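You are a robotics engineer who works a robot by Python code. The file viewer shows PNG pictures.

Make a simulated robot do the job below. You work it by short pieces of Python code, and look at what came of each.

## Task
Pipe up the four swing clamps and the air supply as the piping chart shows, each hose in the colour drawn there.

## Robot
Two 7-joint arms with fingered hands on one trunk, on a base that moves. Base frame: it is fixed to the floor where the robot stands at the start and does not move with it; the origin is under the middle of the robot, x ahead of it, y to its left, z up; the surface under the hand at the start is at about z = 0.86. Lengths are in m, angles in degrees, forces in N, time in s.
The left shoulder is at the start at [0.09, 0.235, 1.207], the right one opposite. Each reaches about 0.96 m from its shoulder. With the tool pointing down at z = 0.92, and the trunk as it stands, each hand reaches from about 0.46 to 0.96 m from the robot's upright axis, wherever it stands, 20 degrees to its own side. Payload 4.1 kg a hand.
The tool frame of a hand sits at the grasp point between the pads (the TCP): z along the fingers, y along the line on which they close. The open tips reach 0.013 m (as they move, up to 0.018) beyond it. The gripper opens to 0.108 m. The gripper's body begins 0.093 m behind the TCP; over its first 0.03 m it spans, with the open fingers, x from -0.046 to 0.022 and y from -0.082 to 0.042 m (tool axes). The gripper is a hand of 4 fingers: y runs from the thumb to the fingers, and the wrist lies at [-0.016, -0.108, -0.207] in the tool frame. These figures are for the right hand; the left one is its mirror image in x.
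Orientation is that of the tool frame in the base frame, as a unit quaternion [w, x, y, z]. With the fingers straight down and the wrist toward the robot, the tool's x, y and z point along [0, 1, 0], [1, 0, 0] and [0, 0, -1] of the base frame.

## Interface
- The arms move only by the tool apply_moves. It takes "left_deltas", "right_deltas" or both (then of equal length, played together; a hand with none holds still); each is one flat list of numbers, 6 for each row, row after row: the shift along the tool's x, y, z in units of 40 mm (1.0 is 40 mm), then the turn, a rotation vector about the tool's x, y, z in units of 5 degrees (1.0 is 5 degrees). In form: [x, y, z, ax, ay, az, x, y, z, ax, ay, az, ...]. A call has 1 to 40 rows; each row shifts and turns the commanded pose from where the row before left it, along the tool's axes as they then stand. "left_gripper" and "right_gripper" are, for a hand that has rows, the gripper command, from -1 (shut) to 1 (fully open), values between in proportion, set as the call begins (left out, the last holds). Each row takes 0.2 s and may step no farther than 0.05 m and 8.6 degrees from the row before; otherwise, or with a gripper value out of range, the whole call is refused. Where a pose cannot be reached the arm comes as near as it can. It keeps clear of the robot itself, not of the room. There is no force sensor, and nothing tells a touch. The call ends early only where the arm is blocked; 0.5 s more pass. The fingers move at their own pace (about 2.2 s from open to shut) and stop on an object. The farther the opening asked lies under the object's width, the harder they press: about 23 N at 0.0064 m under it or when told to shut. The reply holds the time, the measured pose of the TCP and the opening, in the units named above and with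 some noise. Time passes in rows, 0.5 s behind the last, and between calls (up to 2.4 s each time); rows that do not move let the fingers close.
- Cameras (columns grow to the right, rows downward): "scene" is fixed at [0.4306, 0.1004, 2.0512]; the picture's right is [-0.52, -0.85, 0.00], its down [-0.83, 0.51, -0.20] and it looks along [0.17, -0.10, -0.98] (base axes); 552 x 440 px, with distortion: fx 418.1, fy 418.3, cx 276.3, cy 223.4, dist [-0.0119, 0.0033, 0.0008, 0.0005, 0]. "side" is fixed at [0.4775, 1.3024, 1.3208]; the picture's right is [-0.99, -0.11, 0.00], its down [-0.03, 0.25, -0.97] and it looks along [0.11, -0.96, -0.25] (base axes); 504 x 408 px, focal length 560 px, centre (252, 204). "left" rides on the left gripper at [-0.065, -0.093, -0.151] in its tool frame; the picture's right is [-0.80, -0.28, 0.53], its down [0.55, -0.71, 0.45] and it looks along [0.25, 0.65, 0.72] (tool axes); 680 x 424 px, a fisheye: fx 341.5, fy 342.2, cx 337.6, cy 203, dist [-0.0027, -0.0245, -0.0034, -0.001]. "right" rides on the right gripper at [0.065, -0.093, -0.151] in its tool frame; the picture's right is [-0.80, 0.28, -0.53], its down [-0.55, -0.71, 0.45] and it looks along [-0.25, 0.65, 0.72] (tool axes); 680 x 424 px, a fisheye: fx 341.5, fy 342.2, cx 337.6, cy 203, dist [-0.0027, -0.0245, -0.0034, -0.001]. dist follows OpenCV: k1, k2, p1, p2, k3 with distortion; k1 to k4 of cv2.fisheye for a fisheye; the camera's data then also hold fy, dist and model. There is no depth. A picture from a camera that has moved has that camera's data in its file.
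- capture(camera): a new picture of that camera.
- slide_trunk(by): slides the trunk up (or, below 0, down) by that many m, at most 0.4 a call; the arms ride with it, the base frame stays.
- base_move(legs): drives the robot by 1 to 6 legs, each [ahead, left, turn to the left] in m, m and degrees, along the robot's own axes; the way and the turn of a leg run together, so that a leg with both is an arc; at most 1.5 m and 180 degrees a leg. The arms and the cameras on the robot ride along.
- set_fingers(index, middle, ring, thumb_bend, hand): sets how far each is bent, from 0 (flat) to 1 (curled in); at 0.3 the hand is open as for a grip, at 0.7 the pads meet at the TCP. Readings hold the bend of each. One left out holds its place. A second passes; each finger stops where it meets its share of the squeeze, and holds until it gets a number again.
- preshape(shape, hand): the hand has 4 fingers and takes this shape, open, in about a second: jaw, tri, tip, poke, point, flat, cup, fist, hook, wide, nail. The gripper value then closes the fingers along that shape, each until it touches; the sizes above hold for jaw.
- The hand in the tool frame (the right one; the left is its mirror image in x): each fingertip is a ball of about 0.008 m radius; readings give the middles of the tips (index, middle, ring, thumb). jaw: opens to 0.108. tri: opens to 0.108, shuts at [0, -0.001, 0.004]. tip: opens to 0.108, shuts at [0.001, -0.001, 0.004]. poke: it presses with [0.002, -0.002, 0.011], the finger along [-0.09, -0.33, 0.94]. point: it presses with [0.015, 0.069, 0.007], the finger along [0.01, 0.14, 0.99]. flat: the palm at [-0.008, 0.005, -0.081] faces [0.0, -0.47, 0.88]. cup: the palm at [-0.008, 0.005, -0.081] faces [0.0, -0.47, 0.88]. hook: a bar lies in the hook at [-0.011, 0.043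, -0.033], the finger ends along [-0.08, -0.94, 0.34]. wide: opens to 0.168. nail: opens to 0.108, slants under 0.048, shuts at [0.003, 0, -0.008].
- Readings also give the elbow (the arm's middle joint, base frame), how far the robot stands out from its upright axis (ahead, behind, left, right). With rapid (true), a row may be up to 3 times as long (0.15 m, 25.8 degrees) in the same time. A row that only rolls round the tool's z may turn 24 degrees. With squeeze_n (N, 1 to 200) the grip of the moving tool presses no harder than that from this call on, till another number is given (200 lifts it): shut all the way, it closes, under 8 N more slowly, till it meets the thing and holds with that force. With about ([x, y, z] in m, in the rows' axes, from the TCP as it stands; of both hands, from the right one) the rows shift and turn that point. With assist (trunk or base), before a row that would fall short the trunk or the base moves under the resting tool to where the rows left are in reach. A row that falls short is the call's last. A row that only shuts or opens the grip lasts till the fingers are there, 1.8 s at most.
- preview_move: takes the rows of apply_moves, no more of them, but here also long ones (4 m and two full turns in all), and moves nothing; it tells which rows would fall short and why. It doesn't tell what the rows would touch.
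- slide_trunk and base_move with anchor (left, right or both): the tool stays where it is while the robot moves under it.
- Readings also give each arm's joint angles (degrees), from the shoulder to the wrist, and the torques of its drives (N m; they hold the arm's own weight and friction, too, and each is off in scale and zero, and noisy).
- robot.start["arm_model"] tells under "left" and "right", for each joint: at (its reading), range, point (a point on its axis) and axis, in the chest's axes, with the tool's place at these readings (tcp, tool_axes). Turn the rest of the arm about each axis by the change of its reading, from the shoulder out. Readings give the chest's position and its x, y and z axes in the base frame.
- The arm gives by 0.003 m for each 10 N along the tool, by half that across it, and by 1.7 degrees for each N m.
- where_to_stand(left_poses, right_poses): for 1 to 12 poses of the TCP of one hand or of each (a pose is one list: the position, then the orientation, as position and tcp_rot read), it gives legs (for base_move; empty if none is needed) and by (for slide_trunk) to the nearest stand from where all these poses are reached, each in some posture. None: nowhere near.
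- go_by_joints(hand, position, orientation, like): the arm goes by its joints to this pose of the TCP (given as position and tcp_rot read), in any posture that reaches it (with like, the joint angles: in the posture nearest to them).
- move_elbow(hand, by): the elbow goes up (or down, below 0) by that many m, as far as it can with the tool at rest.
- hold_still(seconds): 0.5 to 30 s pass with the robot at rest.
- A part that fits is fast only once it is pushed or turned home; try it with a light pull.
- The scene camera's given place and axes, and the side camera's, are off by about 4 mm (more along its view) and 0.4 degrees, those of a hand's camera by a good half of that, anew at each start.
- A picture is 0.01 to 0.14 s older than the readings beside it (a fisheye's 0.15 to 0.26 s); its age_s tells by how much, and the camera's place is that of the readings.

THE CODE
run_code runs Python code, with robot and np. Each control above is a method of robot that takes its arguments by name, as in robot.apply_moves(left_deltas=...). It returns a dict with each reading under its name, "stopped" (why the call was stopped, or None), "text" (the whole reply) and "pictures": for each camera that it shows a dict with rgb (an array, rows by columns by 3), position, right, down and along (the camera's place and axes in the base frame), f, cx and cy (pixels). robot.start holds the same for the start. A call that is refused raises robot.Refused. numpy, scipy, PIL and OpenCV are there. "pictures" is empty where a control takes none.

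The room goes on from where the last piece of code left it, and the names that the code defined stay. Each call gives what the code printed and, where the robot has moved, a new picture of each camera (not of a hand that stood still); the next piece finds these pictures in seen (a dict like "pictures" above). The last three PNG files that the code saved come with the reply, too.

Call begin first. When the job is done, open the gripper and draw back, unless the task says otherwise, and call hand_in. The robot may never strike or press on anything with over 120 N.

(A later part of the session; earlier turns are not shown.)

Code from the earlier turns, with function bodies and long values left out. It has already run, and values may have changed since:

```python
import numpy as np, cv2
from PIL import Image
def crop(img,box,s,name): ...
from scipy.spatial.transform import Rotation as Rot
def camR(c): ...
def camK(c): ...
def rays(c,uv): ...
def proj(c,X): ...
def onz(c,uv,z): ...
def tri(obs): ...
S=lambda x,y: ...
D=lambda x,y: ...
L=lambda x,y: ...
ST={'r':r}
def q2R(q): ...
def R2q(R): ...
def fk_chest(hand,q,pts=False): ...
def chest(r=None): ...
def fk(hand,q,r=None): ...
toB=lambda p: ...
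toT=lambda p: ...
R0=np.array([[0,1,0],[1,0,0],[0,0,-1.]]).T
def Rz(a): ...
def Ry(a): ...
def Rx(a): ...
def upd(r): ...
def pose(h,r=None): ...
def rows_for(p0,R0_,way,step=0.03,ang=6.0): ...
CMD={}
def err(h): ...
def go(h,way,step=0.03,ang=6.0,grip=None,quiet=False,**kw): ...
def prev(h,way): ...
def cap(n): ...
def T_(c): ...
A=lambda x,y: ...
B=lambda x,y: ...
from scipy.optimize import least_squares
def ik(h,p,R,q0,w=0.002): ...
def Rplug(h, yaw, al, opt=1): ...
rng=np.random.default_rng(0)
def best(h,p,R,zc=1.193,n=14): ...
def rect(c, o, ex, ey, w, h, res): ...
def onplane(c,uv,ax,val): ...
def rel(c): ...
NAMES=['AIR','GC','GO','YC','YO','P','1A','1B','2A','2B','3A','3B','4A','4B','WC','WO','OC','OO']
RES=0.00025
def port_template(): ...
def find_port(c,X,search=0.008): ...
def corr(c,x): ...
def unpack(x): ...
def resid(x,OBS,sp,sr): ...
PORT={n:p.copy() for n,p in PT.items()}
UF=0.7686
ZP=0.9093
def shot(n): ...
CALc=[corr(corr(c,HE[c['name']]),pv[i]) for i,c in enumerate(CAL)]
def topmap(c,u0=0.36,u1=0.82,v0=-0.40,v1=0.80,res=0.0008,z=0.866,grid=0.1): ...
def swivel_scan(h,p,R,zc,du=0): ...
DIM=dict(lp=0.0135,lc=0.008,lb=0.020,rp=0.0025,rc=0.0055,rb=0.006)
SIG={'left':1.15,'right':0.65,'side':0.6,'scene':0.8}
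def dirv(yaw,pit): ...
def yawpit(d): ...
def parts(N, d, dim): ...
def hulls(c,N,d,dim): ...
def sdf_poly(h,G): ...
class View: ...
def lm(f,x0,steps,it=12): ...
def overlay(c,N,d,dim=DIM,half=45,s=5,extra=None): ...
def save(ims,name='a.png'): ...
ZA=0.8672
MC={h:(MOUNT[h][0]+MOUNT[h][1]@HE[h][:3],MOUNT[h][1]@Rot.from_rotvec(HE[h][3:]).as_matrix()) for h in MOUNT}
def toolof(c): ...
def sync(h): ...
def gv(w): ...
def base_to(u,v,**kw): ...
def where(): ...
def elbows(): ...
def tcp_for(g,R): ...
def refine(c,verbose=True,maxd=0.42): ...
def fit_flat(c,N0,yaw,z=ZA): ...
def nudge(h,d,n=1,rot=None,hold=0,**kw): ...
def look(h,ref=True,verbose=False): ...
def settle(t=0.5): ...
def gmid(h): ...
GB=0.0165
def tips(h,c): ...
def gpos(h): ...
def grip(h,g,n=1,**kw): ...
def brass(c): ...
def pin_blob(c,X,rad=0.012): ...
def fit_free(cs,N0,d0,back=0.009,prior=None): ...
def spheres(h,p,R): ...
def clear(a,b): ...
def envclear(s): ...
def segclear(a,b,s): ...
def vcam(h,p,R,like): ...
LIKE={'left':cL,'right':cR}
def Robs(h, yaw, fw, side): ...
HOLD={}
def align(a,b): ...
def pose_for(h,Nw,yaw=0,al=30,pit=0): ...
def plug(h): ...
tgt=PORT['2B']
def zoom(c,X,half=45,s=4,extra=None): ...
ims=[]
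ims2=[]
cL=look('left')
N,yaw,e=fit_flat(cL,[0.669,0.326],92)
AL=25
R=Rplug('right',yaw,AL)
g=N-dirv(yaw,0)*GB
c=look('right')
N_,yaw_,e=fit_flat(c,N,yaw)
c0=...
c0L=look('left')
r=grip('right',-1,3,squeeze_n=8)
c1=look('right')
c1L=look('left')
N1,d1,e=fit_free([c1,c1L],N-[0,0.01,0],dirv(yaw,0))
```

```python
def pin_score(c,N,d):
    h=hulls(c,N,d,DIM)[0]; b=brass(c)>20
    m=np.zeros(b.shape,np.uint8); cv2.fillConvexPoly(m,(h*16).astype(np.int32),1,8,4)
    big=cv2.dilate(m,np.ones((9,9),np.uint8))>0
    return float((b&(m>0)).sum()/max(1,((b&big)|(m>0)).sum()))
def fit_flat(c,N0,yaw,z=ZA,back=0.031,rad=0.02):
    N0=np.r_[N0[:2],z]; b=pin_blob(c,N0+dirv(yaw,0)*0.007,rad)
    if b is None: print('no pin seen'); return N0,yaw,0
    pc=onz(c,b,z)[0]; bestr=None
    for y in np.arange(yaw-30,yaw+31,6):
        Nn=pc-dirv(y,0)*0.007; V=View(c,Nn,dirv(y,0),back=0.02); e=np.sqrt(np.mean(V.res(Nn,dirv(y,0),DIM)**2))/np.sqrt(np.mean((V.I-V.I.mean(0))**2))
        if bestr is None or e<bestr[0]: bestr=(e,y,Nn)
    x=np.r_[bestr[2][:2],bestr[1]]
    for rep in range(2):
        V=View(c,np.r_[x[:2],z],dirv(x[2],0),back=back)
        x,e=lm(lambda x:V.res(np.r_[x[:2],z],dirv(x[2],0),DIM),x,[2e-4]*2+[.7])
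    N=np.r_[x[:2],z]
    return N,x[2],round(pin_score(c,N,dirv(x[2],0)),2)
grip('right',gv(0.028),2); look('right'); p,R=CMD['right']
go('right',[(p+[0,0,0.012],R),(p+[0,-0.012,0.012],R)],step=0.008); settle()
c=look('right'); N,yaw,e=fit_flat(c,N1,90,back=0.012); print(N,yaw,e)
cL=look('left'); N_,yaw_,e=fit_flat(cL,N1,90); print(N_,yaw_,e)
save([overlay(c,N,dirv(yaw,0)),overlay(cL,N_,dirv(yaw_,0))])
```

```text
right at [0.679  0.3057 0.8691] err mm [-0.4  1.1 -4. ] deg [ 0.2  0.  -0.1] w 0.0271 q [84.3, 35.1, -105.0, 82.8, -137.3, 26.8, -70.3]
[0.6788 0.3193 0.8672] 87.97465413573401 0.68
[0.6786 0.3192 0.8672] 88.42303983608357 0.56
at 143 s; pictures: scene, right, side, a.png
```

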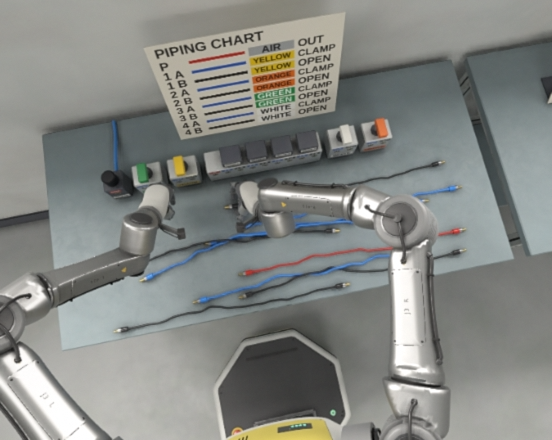

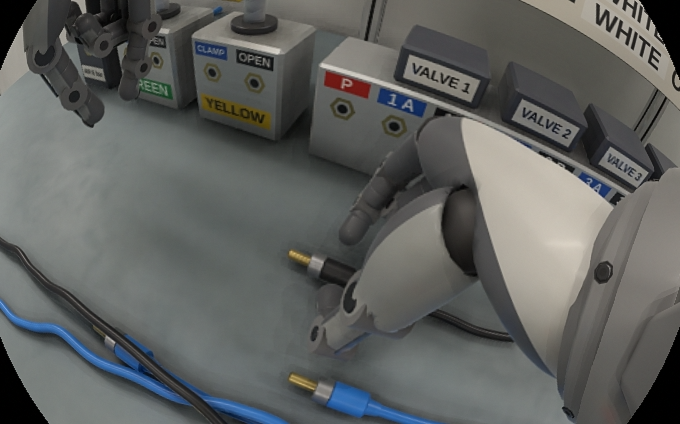

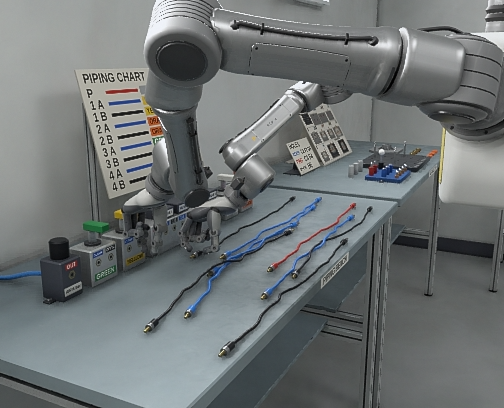

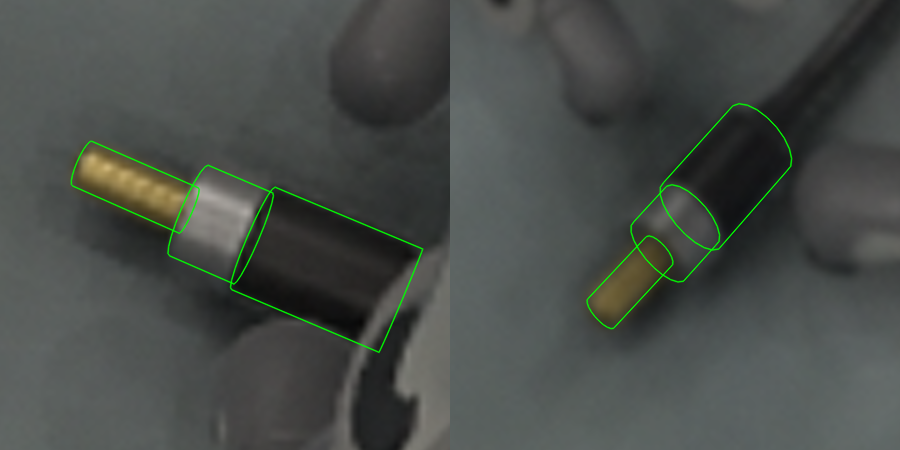

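```python
GB=0.0155
look('right'); R=Rplug('right',yaw,AL); g=N-dirv(yaw,0)*GB
go('right',[(tcp_for([g[0],g[1],0.874],R),R)],step=0.006,quiet=True); settle(); look('right')
go('right',[(tcp_for([g[0],g[1],0.8672],R),R)],step=0.006,quiet=True); settle(); look('right'); print(gpos('right')-g,ST['r']['right_joint torques'])
r=grip('right',-1,3,squeeze_n=8); settle(); look('right'); print(gpos('right')-g,r['right_grip_width'],r['right_fingertips'][0::3])
p,R=CMD['right']; go('right',[(p+[0,0,0.018],R)],step=0.006); settle()
def other(h): return 'left' if h=='right' else 'right'
def measure(h,N0=None,d0=None,show=None,back=0.009):
    c=look(h); c2=look(other(h))
    if N0 is None: N0,d0=plug(h)
    N1,d1,e=fit_free([c,c2],N0,d0,back); p,R=CMD[h]; HOLD[h]=(R.T@(N1-p),R.T@d1)
    f=np.array(ST['r'][h+'_fingertips']); m=(f[0]+f[3])/2; n,d=HOLD[h]; s=(n-m)@d; off=R@(n-s*d-m)
    print('plug',N1,np.round(yawpit(d1),1),'e',round(e,1),'iou',round(pin_score(c,N1,d1),2),round(pin_score(c2,N1,d1),2),'ahead',round(s*1000,1),'off',(off*1000).round(1),'w',ST['r'][h+'_grip_width'],'tool',(n*1000).round(1),d.round(3))
    if show: save([overlay(x,N1,d1,half=45,s=5,extra=tips(h,c)) for x in(c,c2)],show)
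    return c,c2
measure('right',gpos('right')+dirv(yaw,0)*GB,dirv(yaw,0),'a.png')
settle(8); measure('right')
grip('right',-1,3,squeeze_n=14); settle(); measure('right')
settle(8); measure('right',show='b.png')
```

```text
[-0.0007  0.0002  0.002 ] [21.5, 5.81, 6.29, 0.63, 0.12, -0.19, -0.19]
[-0.001  -0.      0.0009] 0.0104 [[0.0025, 0.0134, -0.0072], [0.0006, -0.0131, -0.0092]]
right at [0.6779 0.3069 0.8787] err mm [0.6 1.5 0.7] deg [ 0.1  0.1 -0.1] w 0.0111 q [83.3, 35.6, -101.6, 85.5, -139.3, 34.0, -66.3]
plug [0.6775 0.3192 0.8839] [87.7 -3.5] e 2.9 iou 0.78 0.52 ahead 16.4 off [-1.  -0.  -1.1] w 0.0111 tool [15.2 -0.8  0. ] [0.876 0.004 0.481]
plug [0.6774 0.3193 0.884 ] [88.1 -3.4] e 3.1 iou 0.79 0.5 ahead 16.4 off [-0.9 -0.  -1. ] w 0.0113 tool [15.3 -0.7 -0.1] [ 0.877 -0.002  0.48 ]
plug [0.6772 0.3195 0.8838] [89.8 -2.5] e 3.0 iou 0.75 0.45 ahead 15.7 off [-0.2 -0.1 -1.4] w 0.0103 tool [15.3 -1.   0.2] [ 0.884 -0.032  0.466]
plug [0.6771 0.3195 0.8837] [89.1 -2.9] e 3.0 iou 0.75 0.56 ahead 16.7 off [-0.5 -0.1 -1.4] w 0.0095 tool [15.3 -1.1  0.3] [ 0.881 -0.019  0.473]
at 166 s; pictures: scene, right, side, a.png, b.png
```

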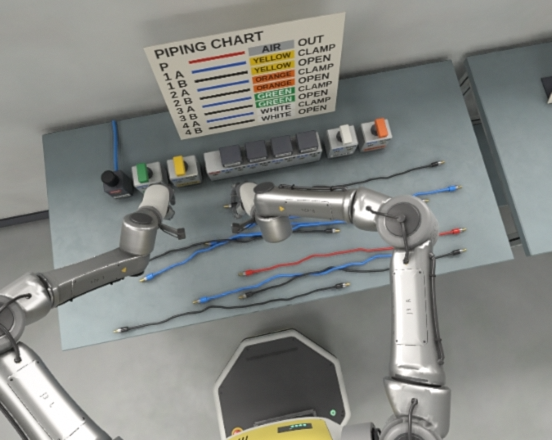

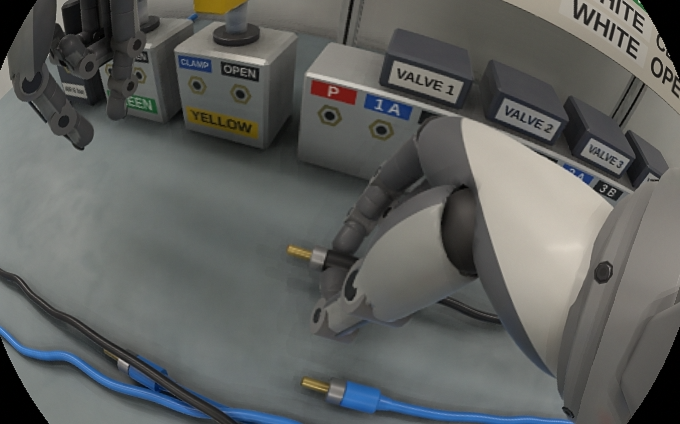

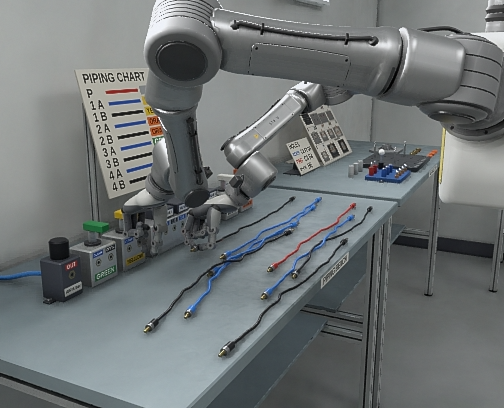

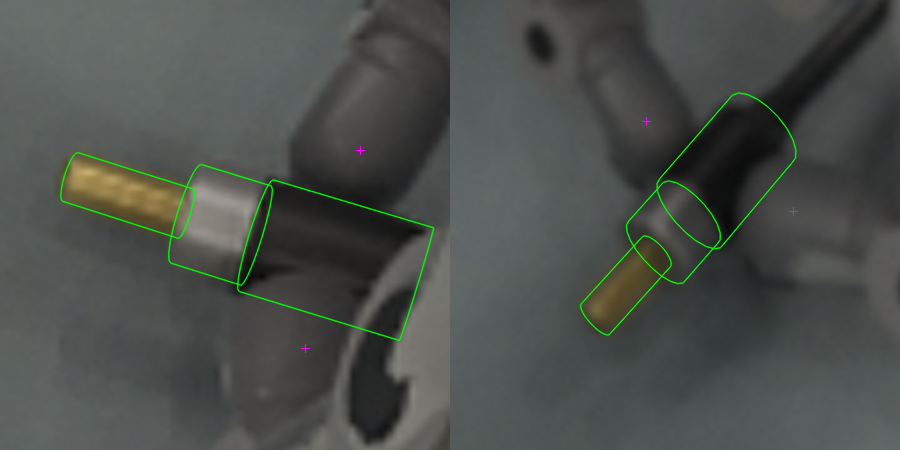

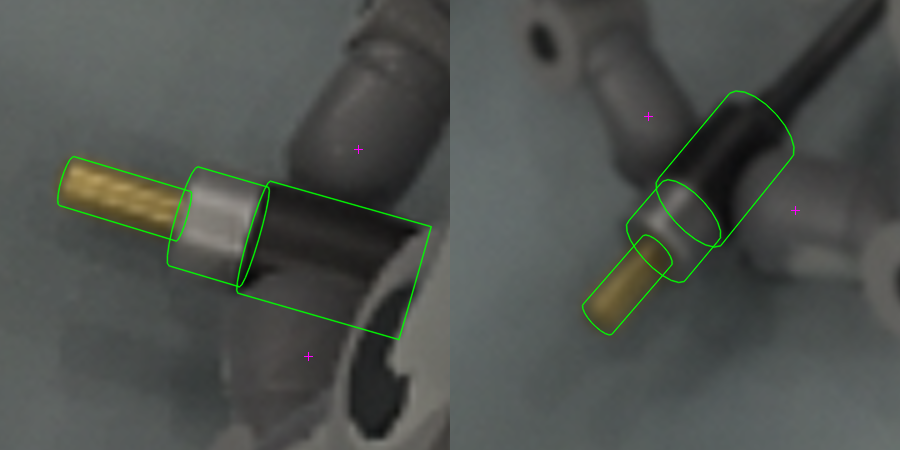

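```python
def track(h,c=None,back=0.009,verbose=True,store=True):
    c=c or look(h); p,R=toolof(c); n0,d0=HOLD[h]; N0=p+R@n0; D0=R@d0; pin0=N0-D0*GB
    ray=(pin0-c['position']);ray/=np.linalg.norm(ray)
    def prior(N,d):
        e=(N-d*GB-pin0); et=R.T@e; dd=R.T@(d-D0)
        return np.r_[et[1]/0.00015,et[0]/0.002,et[2]/0.002,dd/np.radians(1.5)]*3
    x=np.r_[N0,yawpit(D0)]
    b=pin_blob(c,N0+D0*0.007)
    if b is None: print('NO PIN SEEN'); return c,0
    for rep in range(2):
        V=View(c,x[:3],dirv(*x[3:5]),back=back,pad=0.008)
        x,e=lm(lambda x:np.r_[V.res(x[:3],dirv(*x[3:5]),DIM),prior(x[:3],dirv(*x[3:5]))],x,[2e-4]*3+[.8,.8])
    N1,d1=x[:3],dirv(*x[3:5]); q=pin_score(c,N1,d1)
    if verbose: print('track dN',((N1-N0)*1000).round(1),'dang',(np.array(yawpit(d1))-yawpit(D0)).round(1),'iou',round(q,2),'e',round(e,1),'w',ST['r'][h+'_grip_width'])
    if store: HOLD[h]=(R.T@(N1-p),R.T@d1)
    return c,q
p,R=CMD['left']; go('left',[(p+[-0.03,0.14,0.06],R0)],quiet=True)
look('right')
w=[pose_for('right',plug('right')[0]+[0,0,0.03],88,AL),pose_for('right',[0.69,0.26,0.92],50,AL),pose_for('right',tgt+[-0.05,0,0.005],0,AL),pose_for('right',tgt+[-0.0285,0,0],0,AL)]
print(prev('right',w)[:60]); print([envclear(spheres('right',*a)).min() for a in w])
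go('right',w,step=0.02,ang=5); settle()
c=look('right',verbose=True); N2,d2=plug('right'); im0=overlay(c,N2,d2,half=55,s=6,extra=[tgt])
track('right',c); N2,d2=plug('right'); print(N2-tgt,yawpit(d2),elbows())
save([im0,overlay(c,N2,d2,half=55,s=6,extra=[tgt])])
```

```text
every row is in reach
right fingertips at the last pose, as 
[np.float64(0.031811717411239684), np.float64(0.03754868164898785), np.float64(0.03186879595702731), np.float64(0.026868795957027302)]
right at [0.7274 0.1924 0.9007] err mm [ 1.1 -1.3 -1.6] deg [-0.1  0.2  0.1] w 0.0095 q [78.1, 23.9, -84.9, 66.5, -132.8, 96.7, -17.6]
right ['1B'] shift mm [-0.8 -1.  -0.1] deg [ 0.02  0.02 -0.  ] res 0.0
track dN [ 0.2  0.3 -0.8] dang [2.  2.4] iou 0.84 e 4.8 w 0.0095
[-0.0279 -0.002  -0.0023] (np.float64(2.134107759948165), np.float64(2.2258610253681943)) {'left': array([0.334, 0.812, 1.385]), 'right': array([0.47 , 0.032, 1.213])}
at 173 s; pictures: scene, right, left, side, a.png
```

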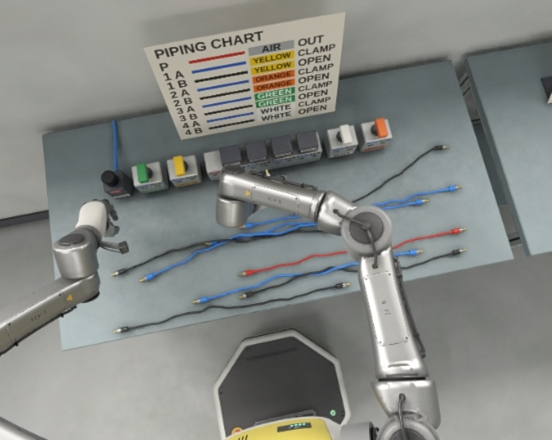

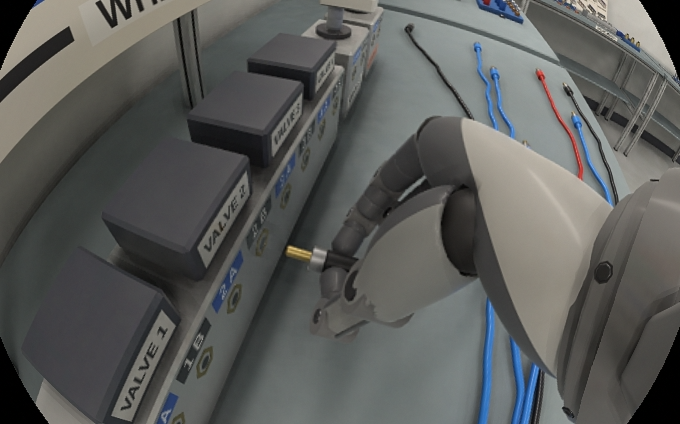

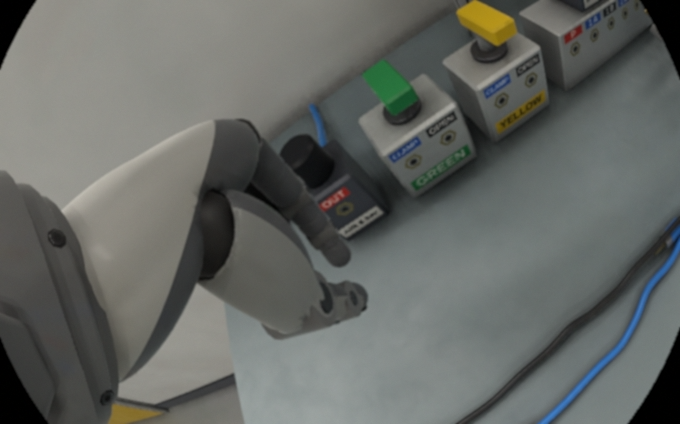

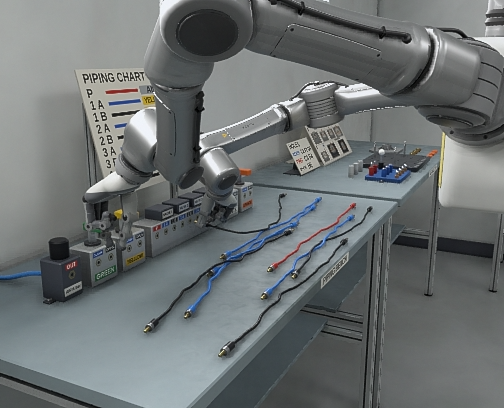

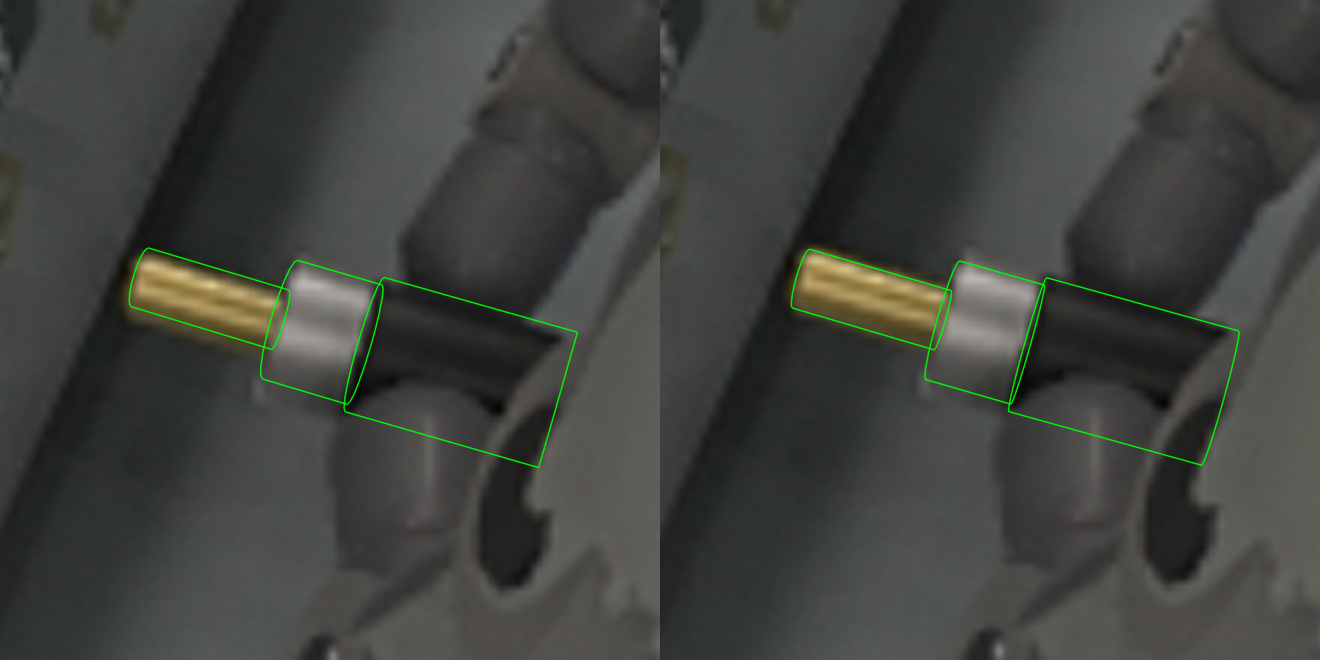

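```python
HOLD['right']=(np.array([0.0153,-0.0011,0.0003]),np.array([0.881,-0.019,0.473])/np.linalg.norm([0.881,-0.019,0.473]))
def tpl_raw(dark=False):
    n=int(0.022/RES)|1; g=(np.arange(n+60)-(n+59)/2)*RES; X,Y=np.meshgrid(g,g); r=np.hypot(X,Y)
    hexr=np.max([np.abs(X*np.cos(a)+Y*np.sin(a)) for a in np.radians([30,90,150])],0)
    lum=np.full(X.shape,0.45 if dark else 1.0); yel=np.zeros(X.shape)
    lum[hexr<0.0078]=0.55; yel[hexr<0.0078]=1; lum[r<0.0058]=0.6 if dark else 0.95; yel[r<0.0058]=0; lum[r<0.0036]=0.12
    return lum.astype(np.float32),yel.astype(np.float32)
TR={False:tpl_raw(),True:tpl_raw(True)}
def find_port(c,X,search=0.008,dark=False):
    w=0.022+2*search
    im=rect(c,X,[0,-1,0],[0,0,-1],w+RES,w+RES,RES).astype(np.float32)
    uv=proj(c,[X,X+[0,-RES,0],X+[0,0,-RES]]); J=(uv[1:]-uv[0]).T; Ji=np.linalg.inv(J); C=Ji@Ji.T*(SIG[c['name']]+0.1)**2+np.eye(2)*0.5
    k=np.arange(-30,31); KX,KY=np.meshgrid(k,k); Q=np.stack([KX,KY],-1); K=np.exp(-0.5*np.einsum('...i,ij,...j',Q,np.linalg.inv(C),Q)).astype(np.float32); K/=K.sum()
    tl,ty=[cv2.filter2D(t,-1,K)[30:-30,30:-30] for t in TR[dark]]
    m=0.5*cv2.matchTemplate(im[...,2]*0.5+im[...,1]*0.5,tl,cv2.TM_CCOEFF_NORMED)+0.5*cv2.matchTemplate((im[...,0]+im[...,1])/2-im[...,2],ty,cv2.TM_CCOEFF_NORMED)
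    iy,ix=np.unravel_index(m.argmax(),m.shape)
    if min(iy,ix)==0 or iy==m.shape[0]-1 or ix==m.shape[1]-1: return None,0
    dx=0.5*(m[iy,ix-1]-m[iy,ix+1])/(m[iy,ix-1]-2*m[iy,ix]+m[iy,ix+1]); dy=0.5*(m[iy-1,ix]-m[iy+1,ix])/(m[iy-1,ix]-2*m[iy,ix]+m[iy+1,ix])
    return X+np.array([0,-(ix+dx-(m.shape[1]-1)/2)*RES,-(iy+dy-(m.shape[0]-1)/2)*RES]),float(m.max())
for n in NAMES[5:12]:
    Y,q=find_port(c,PORT[n],0.006); print(n,None if Y is None else ((Y-PORT[n])*1000).round(2),round(q,2))
for i in (11,12):
  for n in('AIR','GC','GO'):
    Y,q=find_port(CALc[i],PORT[n],0.008,n=='AIR'); print(n,None if Y is None else (Y).round(4),round(q,2))
cl_=look('left',verbose=True); print(find_port(cl_,PORT['AIR'],0.008,True))
Image.fromarray(np.vstack([(255*(rect(c,[UF,0.2,ZP],[0,-1,0],[0,0,-1],0.25,0.05,0.00025)/255.)**0.6).astype(np.uint8),rect(CALc[12],[UF,0.55,ZP],[0,-1,0],[0,0,-1],0.25,0.08,0.00025)])).save('a.png')
```

```text
P None 0
1A [0.   0.17 0.23] 0.39
1B [ 0.    0.02 -0.03] 0.92
2A [ 0.   -0.13 -0.26] 0.9
2B [ 0.   -0.26 -0.08] 0.82
3A [ 0.   -0.81 -0.52] 0.88
3B [ 0.   -1.22 -0.72] 0.88
AIR None 0
GC [0.7687 0.543  0.9093] 0.98
GO [0.7687 0.5051 0.9094] 0.97
AIR [0.7687 0.6187 0.9092] 0.93
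GC [0.7687 0.543  0.9093] 0.97
GO [0.7687 0.5051 0.9094] 0.97
left ['GC', 'GO', 'YC', 'YO', 'P', '1A', '1B'] shift mm [-0.4 -1.5 -0.8] deg [-0.02  0.01  0.  ] res 0.17
(array([0.7687, 0.6186, 0.9093]), 0.9023346900939941)
at 173 s; pictures: a.png
```

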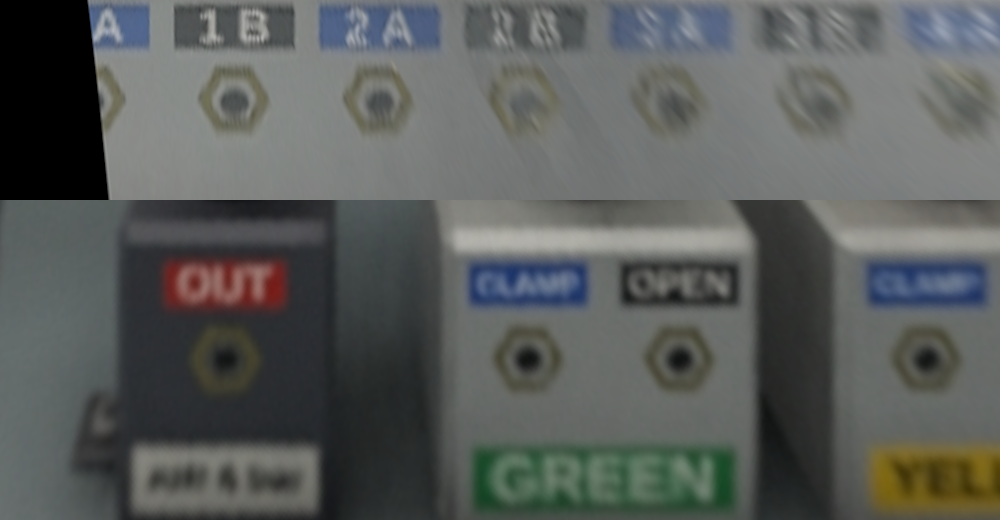

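```python
PORT['AIR']=np.array([0.7687,0.6187,0.9093])
USED=set()
def refine(c,verbose=True,maxd=0.42):
    obs=[]
    for n in NAMES:
        if n in USED: continue
        uv=proj(c,PORT[n])[0]; d=PORT[n]-c['position']
        if not(12<uv[0]<668 and 12<uv[1]<412) or np.linalg.norm(d)>maxd or d[0]/np.linalg.norm(d)<0.12: continue
        gz=d[0]/np.linalg.norm(d)
        Y,q=find_port(c,PORT[n],0.006 if gz>0.3 else 0.009,n=='AIR')
        if q>0.8: obs.append((n,proj(c,Y)[0],0.07 if q>0.93 else 0.15))
    while obs:
        X=np.array([PORT[o[0]] for o in obs]); U=np.array([o[1] for o in obs]); sg=np.array([o[2] for o in obs])[:,None]
        f=lambda x:np.r_[((proj(corr(c,x),X)-U)/sg).ravel(),x[:3]/0.0007,x[3:]/0.0013]
        s=least_squares(f,np.zeros(6),x_scale=0.001,loss='soft_l1',f_scale=2); c2=corr(c,s.x); c2['ports']=[o[0] for o in obs]
        e=np.abs(proj(c2,X)-U).max(1)
        if e.max()>0.5 or np.linalg.norm(s.x[:3])>0.004: obs.pop(int(e.argmax())); continue
        if verbose: print(c['name'],c2['ports'],'shift mm',((c2['position']-c['position'])*1000).round(1),'deg',np.degrees(s.x[3:]).round(2),'res',e.max().round(2))
        return c2
    if verbose: print(c['name'],'no ports')
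    return c
def track(h,c=None,back=0.009,verbose=True,store=True):
    c=c or look(h); p,R=toolof(c); n0,d0=HOLD[h]; N0=p+R@n0; D0=R@d0; P0=N0-D0*GB
    ray=(N0-c['position']);ray/=np.linalg.norm(ray)
    def mk(x):
        d=Rot.from_rotvec(ray*np.radians(x[2])).apply(D0); return P0+R@[x[0],0,x[1]]+d*GB,d
    x=np.zeros(3); b=pin_blob(c,N0+D0*0.007)
    if b is None: print('NO PIN SEEN'); return c,0
    if np.linalg.norm(b-proj(c,N0+D0*0.007)[0])>2.5:
        s=least_squares(lambda x:np.r_[proj(c,mk(x)[0]+mk(x)[1]*0.007)[0]-b,x[:2]/0.002*0.3,x[2]/8*0.3],x,x_scale=[.001,.001,2]); x=s.x
    for rep in range(2):
        V=View(c,*mk(x),back=back,pad=0.008)
        x,e=lm(lambda x:V.res(*mk(x),DIM),x,[2e-4,2e-4,.8])
    N1,d1=mk(x); q=pin_score(c,N1,d1)
    if verbose: print('track dN',((N1-N0)*1000).round(1),'rot',x[2].round(1),'iou',round(q,2),'e',round(e,1),'w',ST['r'][h+'_grip_width'])
    if store: HOLD[h]=(R.T@(N1-p),R.T@d1)
    return c,q
def tiperr(h,n):
    N,d=plug(h); return (N+d*DIM['lp']-PORT[n])*1000
def aim(h,n,gap,off=(0,0),tol=0.45,it=4,rot=True):
    for i in range(it+1):
        e=tiperr(h,n)-[-gap*1000,off[0],off[1]]; N,d=plug(h)
        print('  tip',tiperr(h,n).round(1),'ang',np.round(yawpit(d),1))
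        if (np.abs(e[1:]).max()<tol and abs(e[0])<1.2) or i==it: break
        if rot and i==0:
            R=align(d,np.array([1.,0,0]))@CMD[h][1]; p=PORT[n]+[-gap-DIM['lp'],off[0]/1000,off[1]/1000]-R@HOLD[h][0]
        else: R=CMD[h][1]; p=CMD[h][0]-e/1000
        go(h,[(p,R)],step=0.006,ang=3,quiet=True); settle(); c=look(h)
c=look('right',verbose=True); track('right',c)
aim('right','2B',0.008); aim('right','2B',0.003,rot=False)
c=look('right',verbose=True); track('right',c,store=False); print(tiperr('right','2B'),ST['r']['right_joint torques'])
save([overlay(c,*plug('right'),half=50,s=7,extra=[tgt])])
```

```text
right ['1B', '2A', '2B', '3A', '3B', '4A', '4B'] shift mm [-0.7 -1.2 -0.5] deg [-0.02 -0.04 -0.07] res 0.38
track dN [ 0.   0.2 -0.8] rot -0.7 iou 0.79 e 4.6 w 0.0095
  tip [-14.3  -2.1  -3. ] ang [ 0.8 -0.6]
  tip [-7.7  0.   0.1] ang [-0.   0.2]
  tip [-7.7  0.   0.1] ang [-0.   0.2]
  tip [-3.3  0.2 -0.2] ang [-0.   0.3]
right ['1B', '2A', '3A'] shift mm [-0.8 -0.3 -0.1] deg [ 0.01 -0.02 -0.06] res 0.1
track dN [-0.2  0.1  0.1] rot -0.6 iou 0.76 e 5.1 w 0.0095
[-3.2195  0.1425 -0.4122] [25.96, 6.5, 7.33, 0.73, -0.08, 0.22, -0.11]
at 177 s; pictures: scene, right, side, a.png
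```

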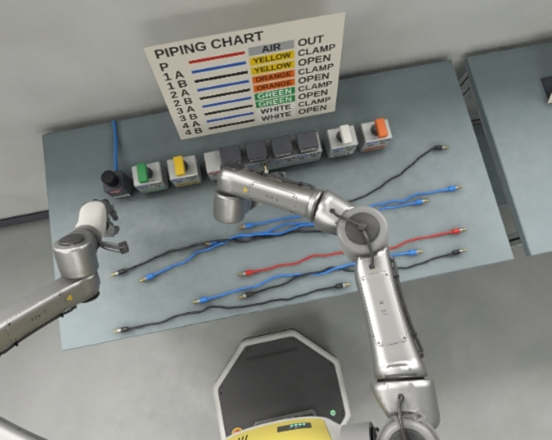

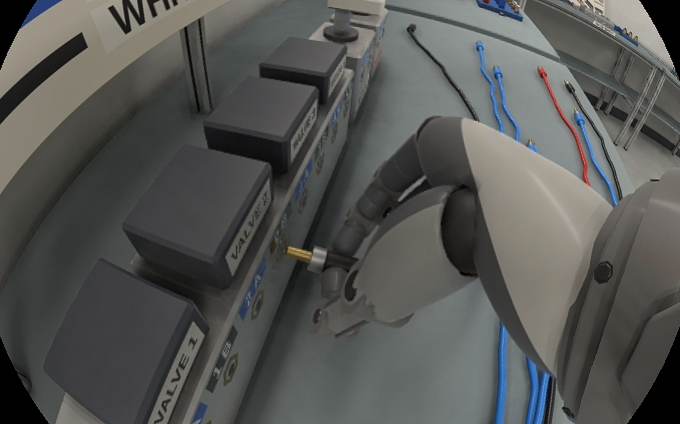

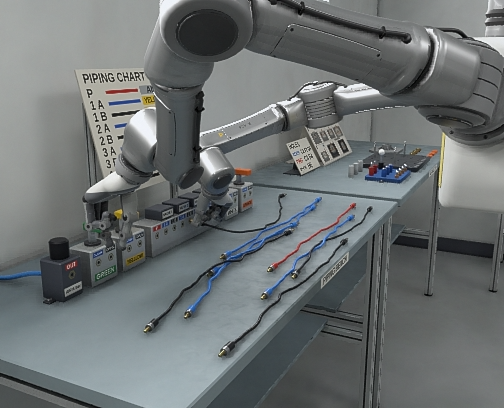

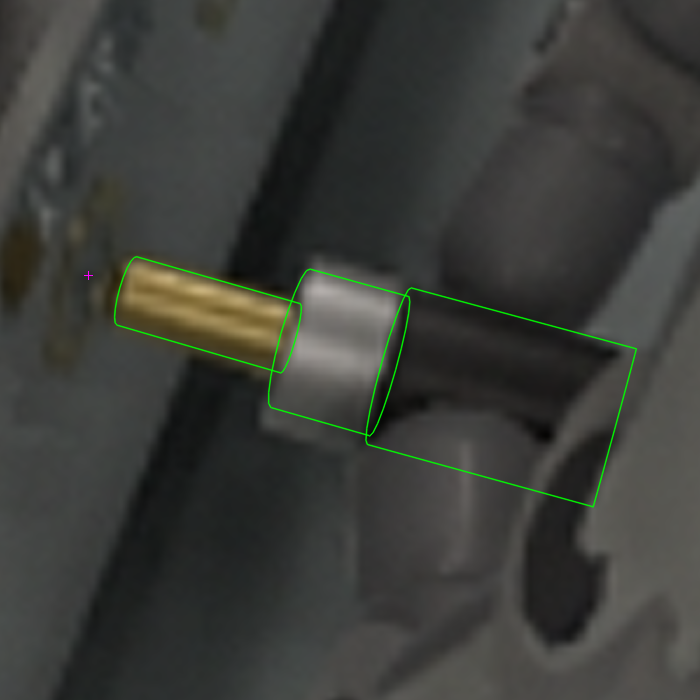

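```python
def force(h,r=None,ref=None):
    r=r or ST['r']; q=r[h+'_joint angles']; T,TR_,Ps,As=fk_chest(h,q,True); J=np.cross(As,T-Ps)
    tau=np.array(r[h+'_joint torques'])-ref; W=np.array([.3,.3,.5,.5,2,2,2])
    return np.linalg.lstsq(J*W[:,None],tau*W,rcond=None)[0]
ref=np.array(ST['r']['right_joint torques']); ims=[]
for k in range(3):
    nudge('right',[0.003,0,0],n=2); settle(); c=look('right'); print(k,tiperr('right','2B').round(1),force('right',ref=ref).round(1),ST['r']['right_fingertips'][0::3],ST['r']['right_grip_width'])
    ims.append(overlay(c,*plug('right'),half=42,s=6,extra=[tgt]))
save(ims)
```

```text
0 [-0.5  0.8  0.9] [0.2 0.4 0.5] [[0.0025, 0.0126, -0.009], [0.0, -0.0131, -0.0087]] 0.0096
1 [0.4 0.7 0.9] [5.7 0.7 0.1] [[0.0023, 0.0104, -0.0078], [0.0012, -0.0116, -0.0097]] 0.0094
2 [1.  0.9 1.5] [10.1  1.2  1.3] [[0.0023, 0.0104, -0.0078], [0.0012, -0.0116, -0.0097]] 0.0092
at 182 s; pictures: scene, right, side, a.png
```

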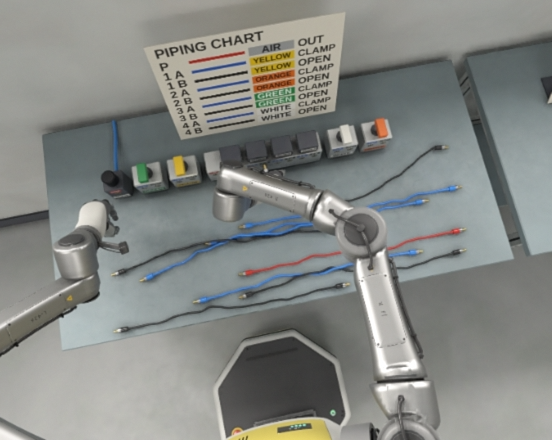

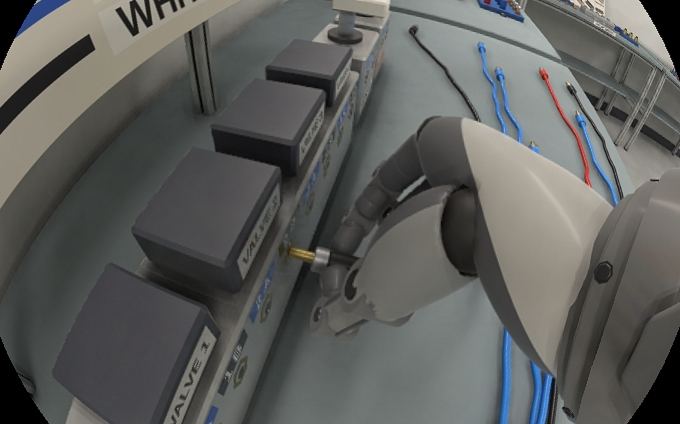

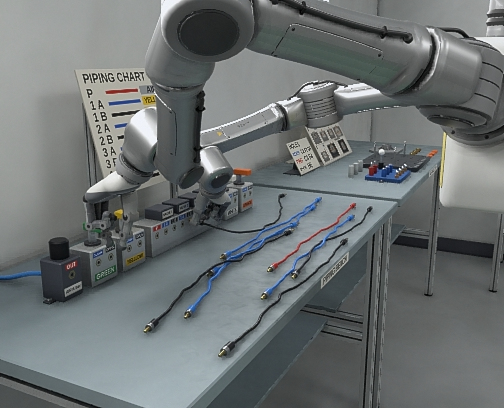

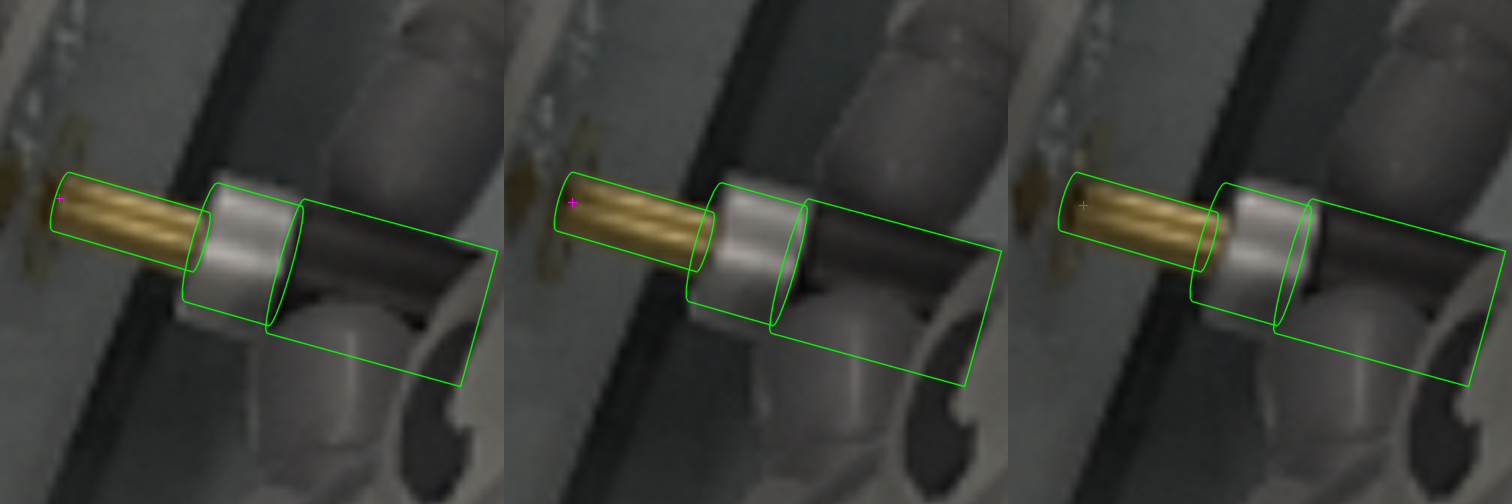

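```python
nudge('right',[-0.007,0,0],n=2); settle(); c=look('right',verbose=True); track('right',c); print(force('right',ref=ref).round(1))
aim('right','2B',0.0012,rot=False,tol=0.35)
ref=np.array(ST['r']['right_joint torques']); ims=[]
for k in range(3):
    nudge('right',[0.002,0,0],n=2); settle(); c=look('right',verbose=True); print(k,tiperr('right','2B').round(1),force('right',ref=ref).round(1),ST['r']['right_grip_width'])
    ims.append(overlay(c,*plug('right'),half=42,s=6,extra=[tgt]))
save(ims)
```

```text
right ['1B', '2A', '3A', '3B'] shift mm [ 0.3 -0.7 -0.9] deg [-0.02 -0.03 -0.02] res 0.12
track dN [-0.7  0.3 -0.1] rot -1.1 iou 0.75 e 5.1 w 0.0095
[0.1 0.1 0.1]
  tip [-2.4  1.4  0.8] ang [ 0.9 -0.3]
  tip [-0.6  0.6 -0.6] ang [ 0.9 -0.4]
  tip [-1.  -0.   1.4] ang [ 0.9 -0.4]
  tip [-0.8 -1.  -0.9] ang [ 0.9 -0.4]
  tip [-1.6  0.6  0.8] ang [ 0.9 -0.4]
right ['1B', '2A', '3B'] shift mm [ 0.  -1.1 -0.4] deg [ 0.02 -0.01 -0.02] res 0.09
0 [-0.4  0.6  0.3] [ 2.2  0.  -0.4] 0.0095
right ['1B', '2A', '4A', '4B'] shift mm [ 0.4 -1.9 -0.1] deg [0.01 0.03 0.04] res 0.16
1 [0.2 0.5 0.1] [ 4.5  0.5 -0. ] 0.0096
right ['1B', '2A', '3B', '4B'] shift mm [-0.3 -1.2  0.3] deg [-0.07  0.02  0.04] res 0.34
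2 [ 1.1  0.4 -0.4] [10.6  0.4  0.1] 0.0091
at 192 s; pictures: scene, side, a.png
```

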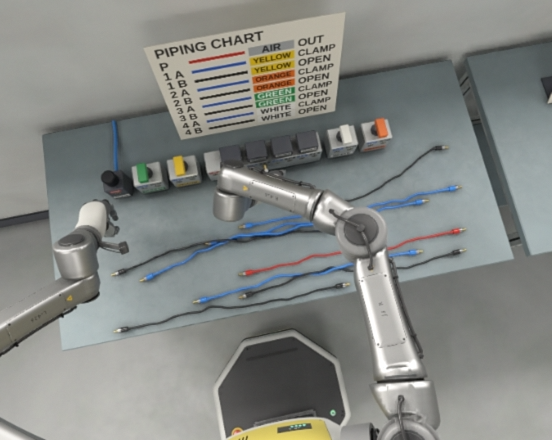

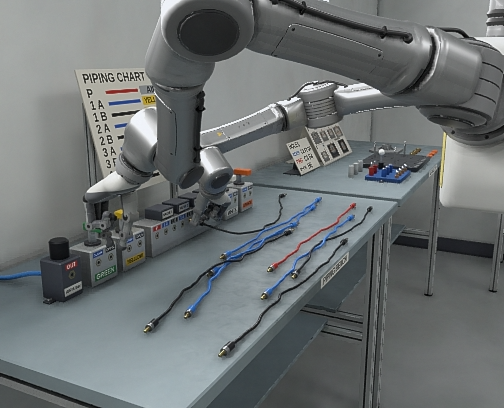

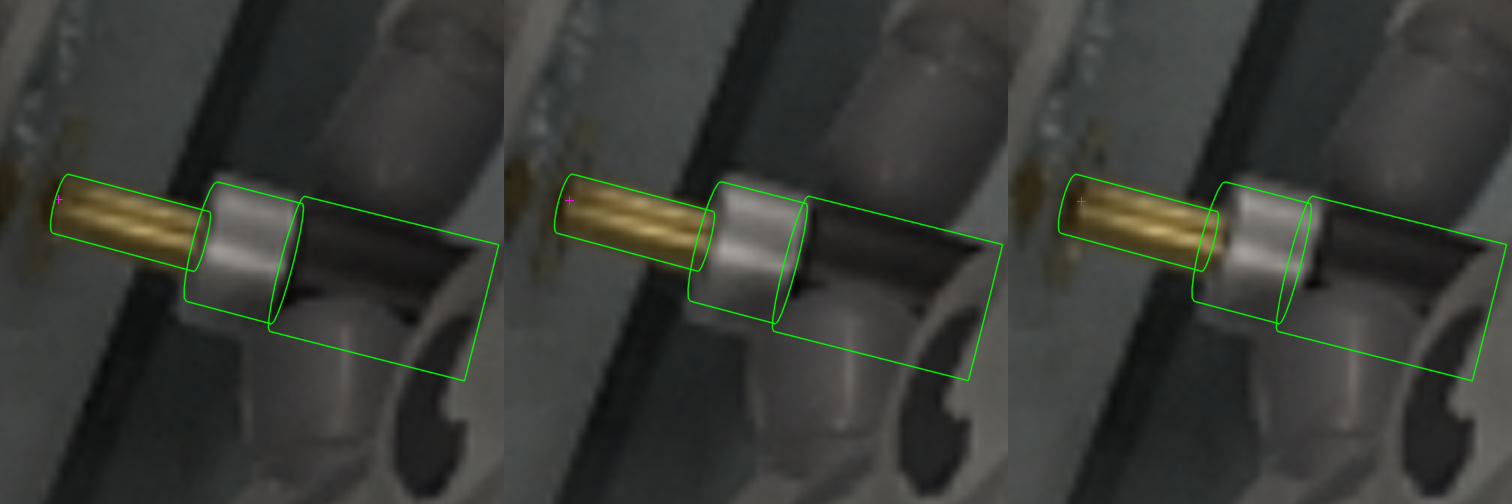

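```python
nudge('right',[-0.006,0,0],n=2); settle(); c=look('right'); print(tiperr('right','2B').round(1),force('right',ref=ref).round(1))
def armpts(h,r=None):
    r=r or ST['r']; c0,C=chest(r); T,TR_,Ps,As=fk_chest(h,r[h+'_joint angles'],True); return toT(c0+Ps@C.T)
def armsph(h):
    Ps=armpts(h); o=[np.r_[Ps[3],0.085]]
    for t in np.linspace(0,1,6): o.append(np.r_[Ps[4]*(1-t)+Ps[5]*t,0.055])
    return np.array(o)
def obs_search(h,N,d,n=60000,azr=(40,88),elr=(5,60),dr=(0.15,0.32),rngs=((-70,40),(-10,60),(-50,50)),sH=None,margin=0.025):
    o=other(h); sg=1 if o=='left' else -1
    if sH is None: sH=np.vstack([spheres(h,*CMD[h]),armsph(h)])
    pin=N+d*0.007; res=[]
    for i in range(n):
        yaw,fw,side=[rng.uniform(*a) for a in rngs]; az,el,dist=rng.uniform(*azr),rng.uniform(*elr),rng.uniform(*dr)
        cp=pin+dist*np.array([-np.cos(np.radians(az))*np.cos(np.radians(el)),sg*np.sin(np.radians(az))*np.cos(np.radians(el)),np.sin(np.radians(el))])
        if min(segclear(cp,N+d*0.004,sH),segclear(cp,N+d*0.014,sH))<0.001: continue
        R=Robs(o,yaw,fw,side); p=cp-R@MC[o][0]; cc=vcam(o,p,R,LIKE[o]); uv=proj(cc,pin)[0]; ux=uv[0] if o=='left' else 675-uv[0]
        if not(385<ux<620 and 35<uv[1]<390 and np.linalg.norm(uv-[337,203])<300): continue
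        s=spheres(o,p,R)
        if envclear(s).min()<margin or clear(s,sH)<margin: continue
        res.append((yaw,fw,side,az,el,dist,*p,*uv))
    return np.array(res)
res=obs_search('right',*plug('right'))
sco=np.cos(np.radians(res[:,4]))**2/res[:,5]-0.004*np.abs(res[:,:3]).sum(1)
print(len(res)); print(res[np.argsort(-sco)[:12]].round(2))
```

```text
[-1.8 -0.8  0.3] [ 0.2 -0.3 -1.1]
105
[[ -2.63  48.52  23.61  86.26  28.62   0.28   0.9    0.55   1.04 404.68 178.43]
 [ -5.32  57.11  23.81  84.22  25.46   0.31   0.89   0.58   1.06 408.2  174.06]
 [ -6.95  51.15  23.95  77.35  32.78   0.27   0.87   0.52   1.06 613.24 125.21]
 [ -0.65  47.36  27.13  75.38  28.94   0.3    0.83   0.58   1.05 532.17 120.49]
 [-14.62  53.04  41.3   72.5   24.39   0.31   0.82   0.58   1.07 545.96  62.55]
 [ -2.    50.92  25.99  81.94  27.45   0.31   0.87   0.59   1.06 410.86 172.3 ]
 [  5.64  49.25  14.21  86.61  30.57   0.3    0.89   0.57   1.05 396.03 191.71]
 [-11.64  52.49  30.01  83.18  29.48   0.3    0.89   0.55   1.07 496.48 136.49]
 [ -8.8   37.78  25.32  86.43  31.08   0.3    0.9    0.55   1.04 590.67  99.47]
 [-14.2   51.76  27.06  85.5   36.24   0.26   0.91   0.49   1.07 559.4  148.22]
 [ -4.58  38.07  32.91  81.56  31.54   0.3    0.86   0.57   1.05 492.12 124.81]
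 [-20.56  28.19  49.56  85.06  33.05   0.28   0.89   0.54   1.06 504.84  44.92]]
at 194 s; pictures: scene, right, side
```

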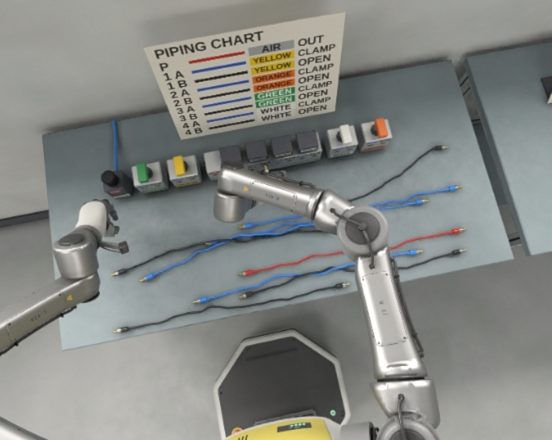

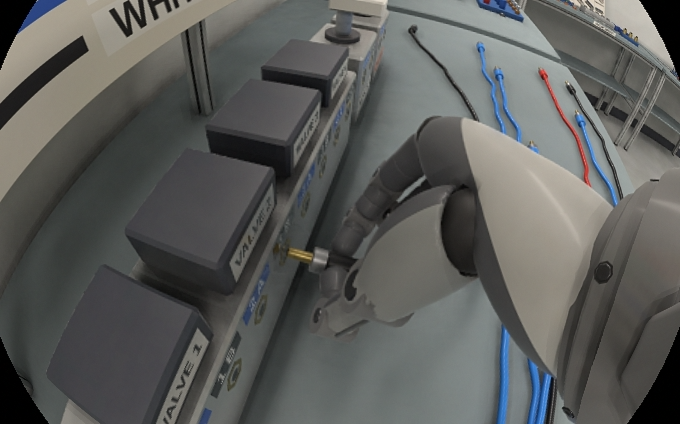

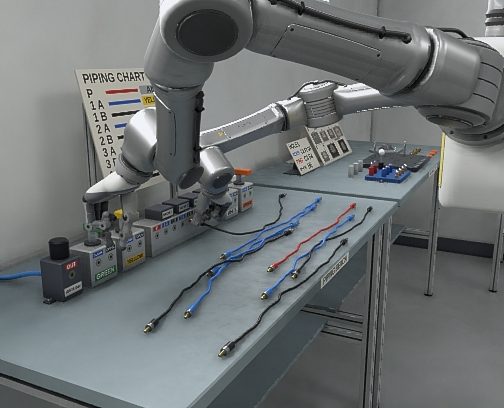

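```python
sH=np.vstack([spheres('right',*CMD['right']),armsph('right')]); sH[:8,3]*=0.85
res=obs_search('right',*plug('right'),n=80000,azr=(50,80),elr=(8,45),dr=(0.22,0.42),rngs=((-60,10),(-10,45),(-20,45)),sH=sH,margin=0.02)
res=res[res[:,6]<0.76]
sco=1/res[:,5]*np.cos(np.radians(res[:,4]))-0.008*np.abs(res[:,:3]).sum(1)
print(len(res)); print(res[np.argsort(-sco)[:12]].round(2))
```

```text
109
[[  8.13  28.85  40.67  68.18  23.87   0.33   0.74   0.64   1.02 404.63 138.37]
 [  3.68  44.27  41.57  66.44  27.67   0.31   0.76   0.6    1.07 400.23 158.22]
 [ -0.21  28.59  44.5   69.53  13.99   0.37   0.75   0.68   0.99 420.39  66.08]
 [  8.83  -1.2   32.12  71.48  12.71   0.41   0.7    0.73   0.91 437.54  54.3 ]
 [  2.64  31.15  41.07  70.48  15.86   0.37   0.75   0.68   1.   405.91 113.42]
 [  8.67  22.98  34.6   67.77  28.6    0.35   0.74   0.63   1.03 546.95  46.51]
 [  3.8   37.21  37.88  69.6   14.57   0.37   0.75   0.68   1.   417.21 110.  ]
 [  8.06  31.    33.54  70.19  13.48   0.39   0.74   0.7    0.97 408.73 122.87]
 [  9.28  14.18  26.48  76.43  12.54   0.42   0.76   0.73   0.92 423.07 117.76]
 [  7.21  24.66  40.73  68.92  30.35   0.35   0.75   0.63   1.06 476.7   90.86]
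 [  9.47   9.94  44.98  69.53  27.73   0.37   0.72   0.67   1.04 435.42  87.53]
 [  9.45  15.72  32.11  73.35  13.08   0.42   0.74   0.73   0.94 392.01 138.22]]
at 194 s; pictures: none, as the robot has not moved
```

```python
look('left',False)
b=res[np.argsort(-sco)[0]]; RL=Robs('left',*b[:3]); w=[([0.68,0.65,1.03],Robs('left',4,15,20)),(b[6:9],RL)]
print(prev('left',w)[:200])
go('left',w); settle(); print(elbows())
c=look('right',verbose=True); c2=look('left',verbose=True)
N2,d2=plug('right'); print('own',tiperr('right','2B').round(1))
N1,d1,e=fit_free([c,c2],N2,d2); print('two',((N1+d1*DIM['lp']-tgt)*1000).round(1),yawpit(d1),e)
save([overlay(c2,N2,d2,half=30,s=9,extra=[tgt]),overlay(c2,N1,d1,half=30,s=9,extra=[tgt]),zoom(c2,N2-d2*0.005,30,9)])
```

```text
every row is in reach
left fingertips at the last pose, as now bent (base frame): [[0.931, 0.338, 1.028], [0.888, 0.319, 1.061], [0.878, 0.328, 1.076], [0.906, 0.343, 1.015]]
left at [0.743  0.6366 1.0224] err mm [ 0.2  1.2 -2.3] deg [ 0.   0.2 -0.1] w 0.0137 q [91.8, 49.5, -124.4, 103.3, 22.9, -90.7, 105.4]
{'left': array([0.427, 0.71 , 1.332]), 'right': array([0.469, 0.038, 1.214])}
right ['1B', '2A', '3A', '3B'] shift mm [-0.5  0.9 -0. ] deg [-0.04 -0.02 -0.03] res 0.12
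left ['AIR', 'GC', 'GO'] shift mm [-1.  -0.5 -0.5] deg [-0.09  0.06 -0.03] res 0.06
own [-2.  -0.8  0.7]
two [-3.7  2.6  6.4] (np.float64(-1.286032340476697), np.float64(-3.1627028965538737)) 3.4976703277185908
at 197 s; pictures: scene, left, side, a.png
```

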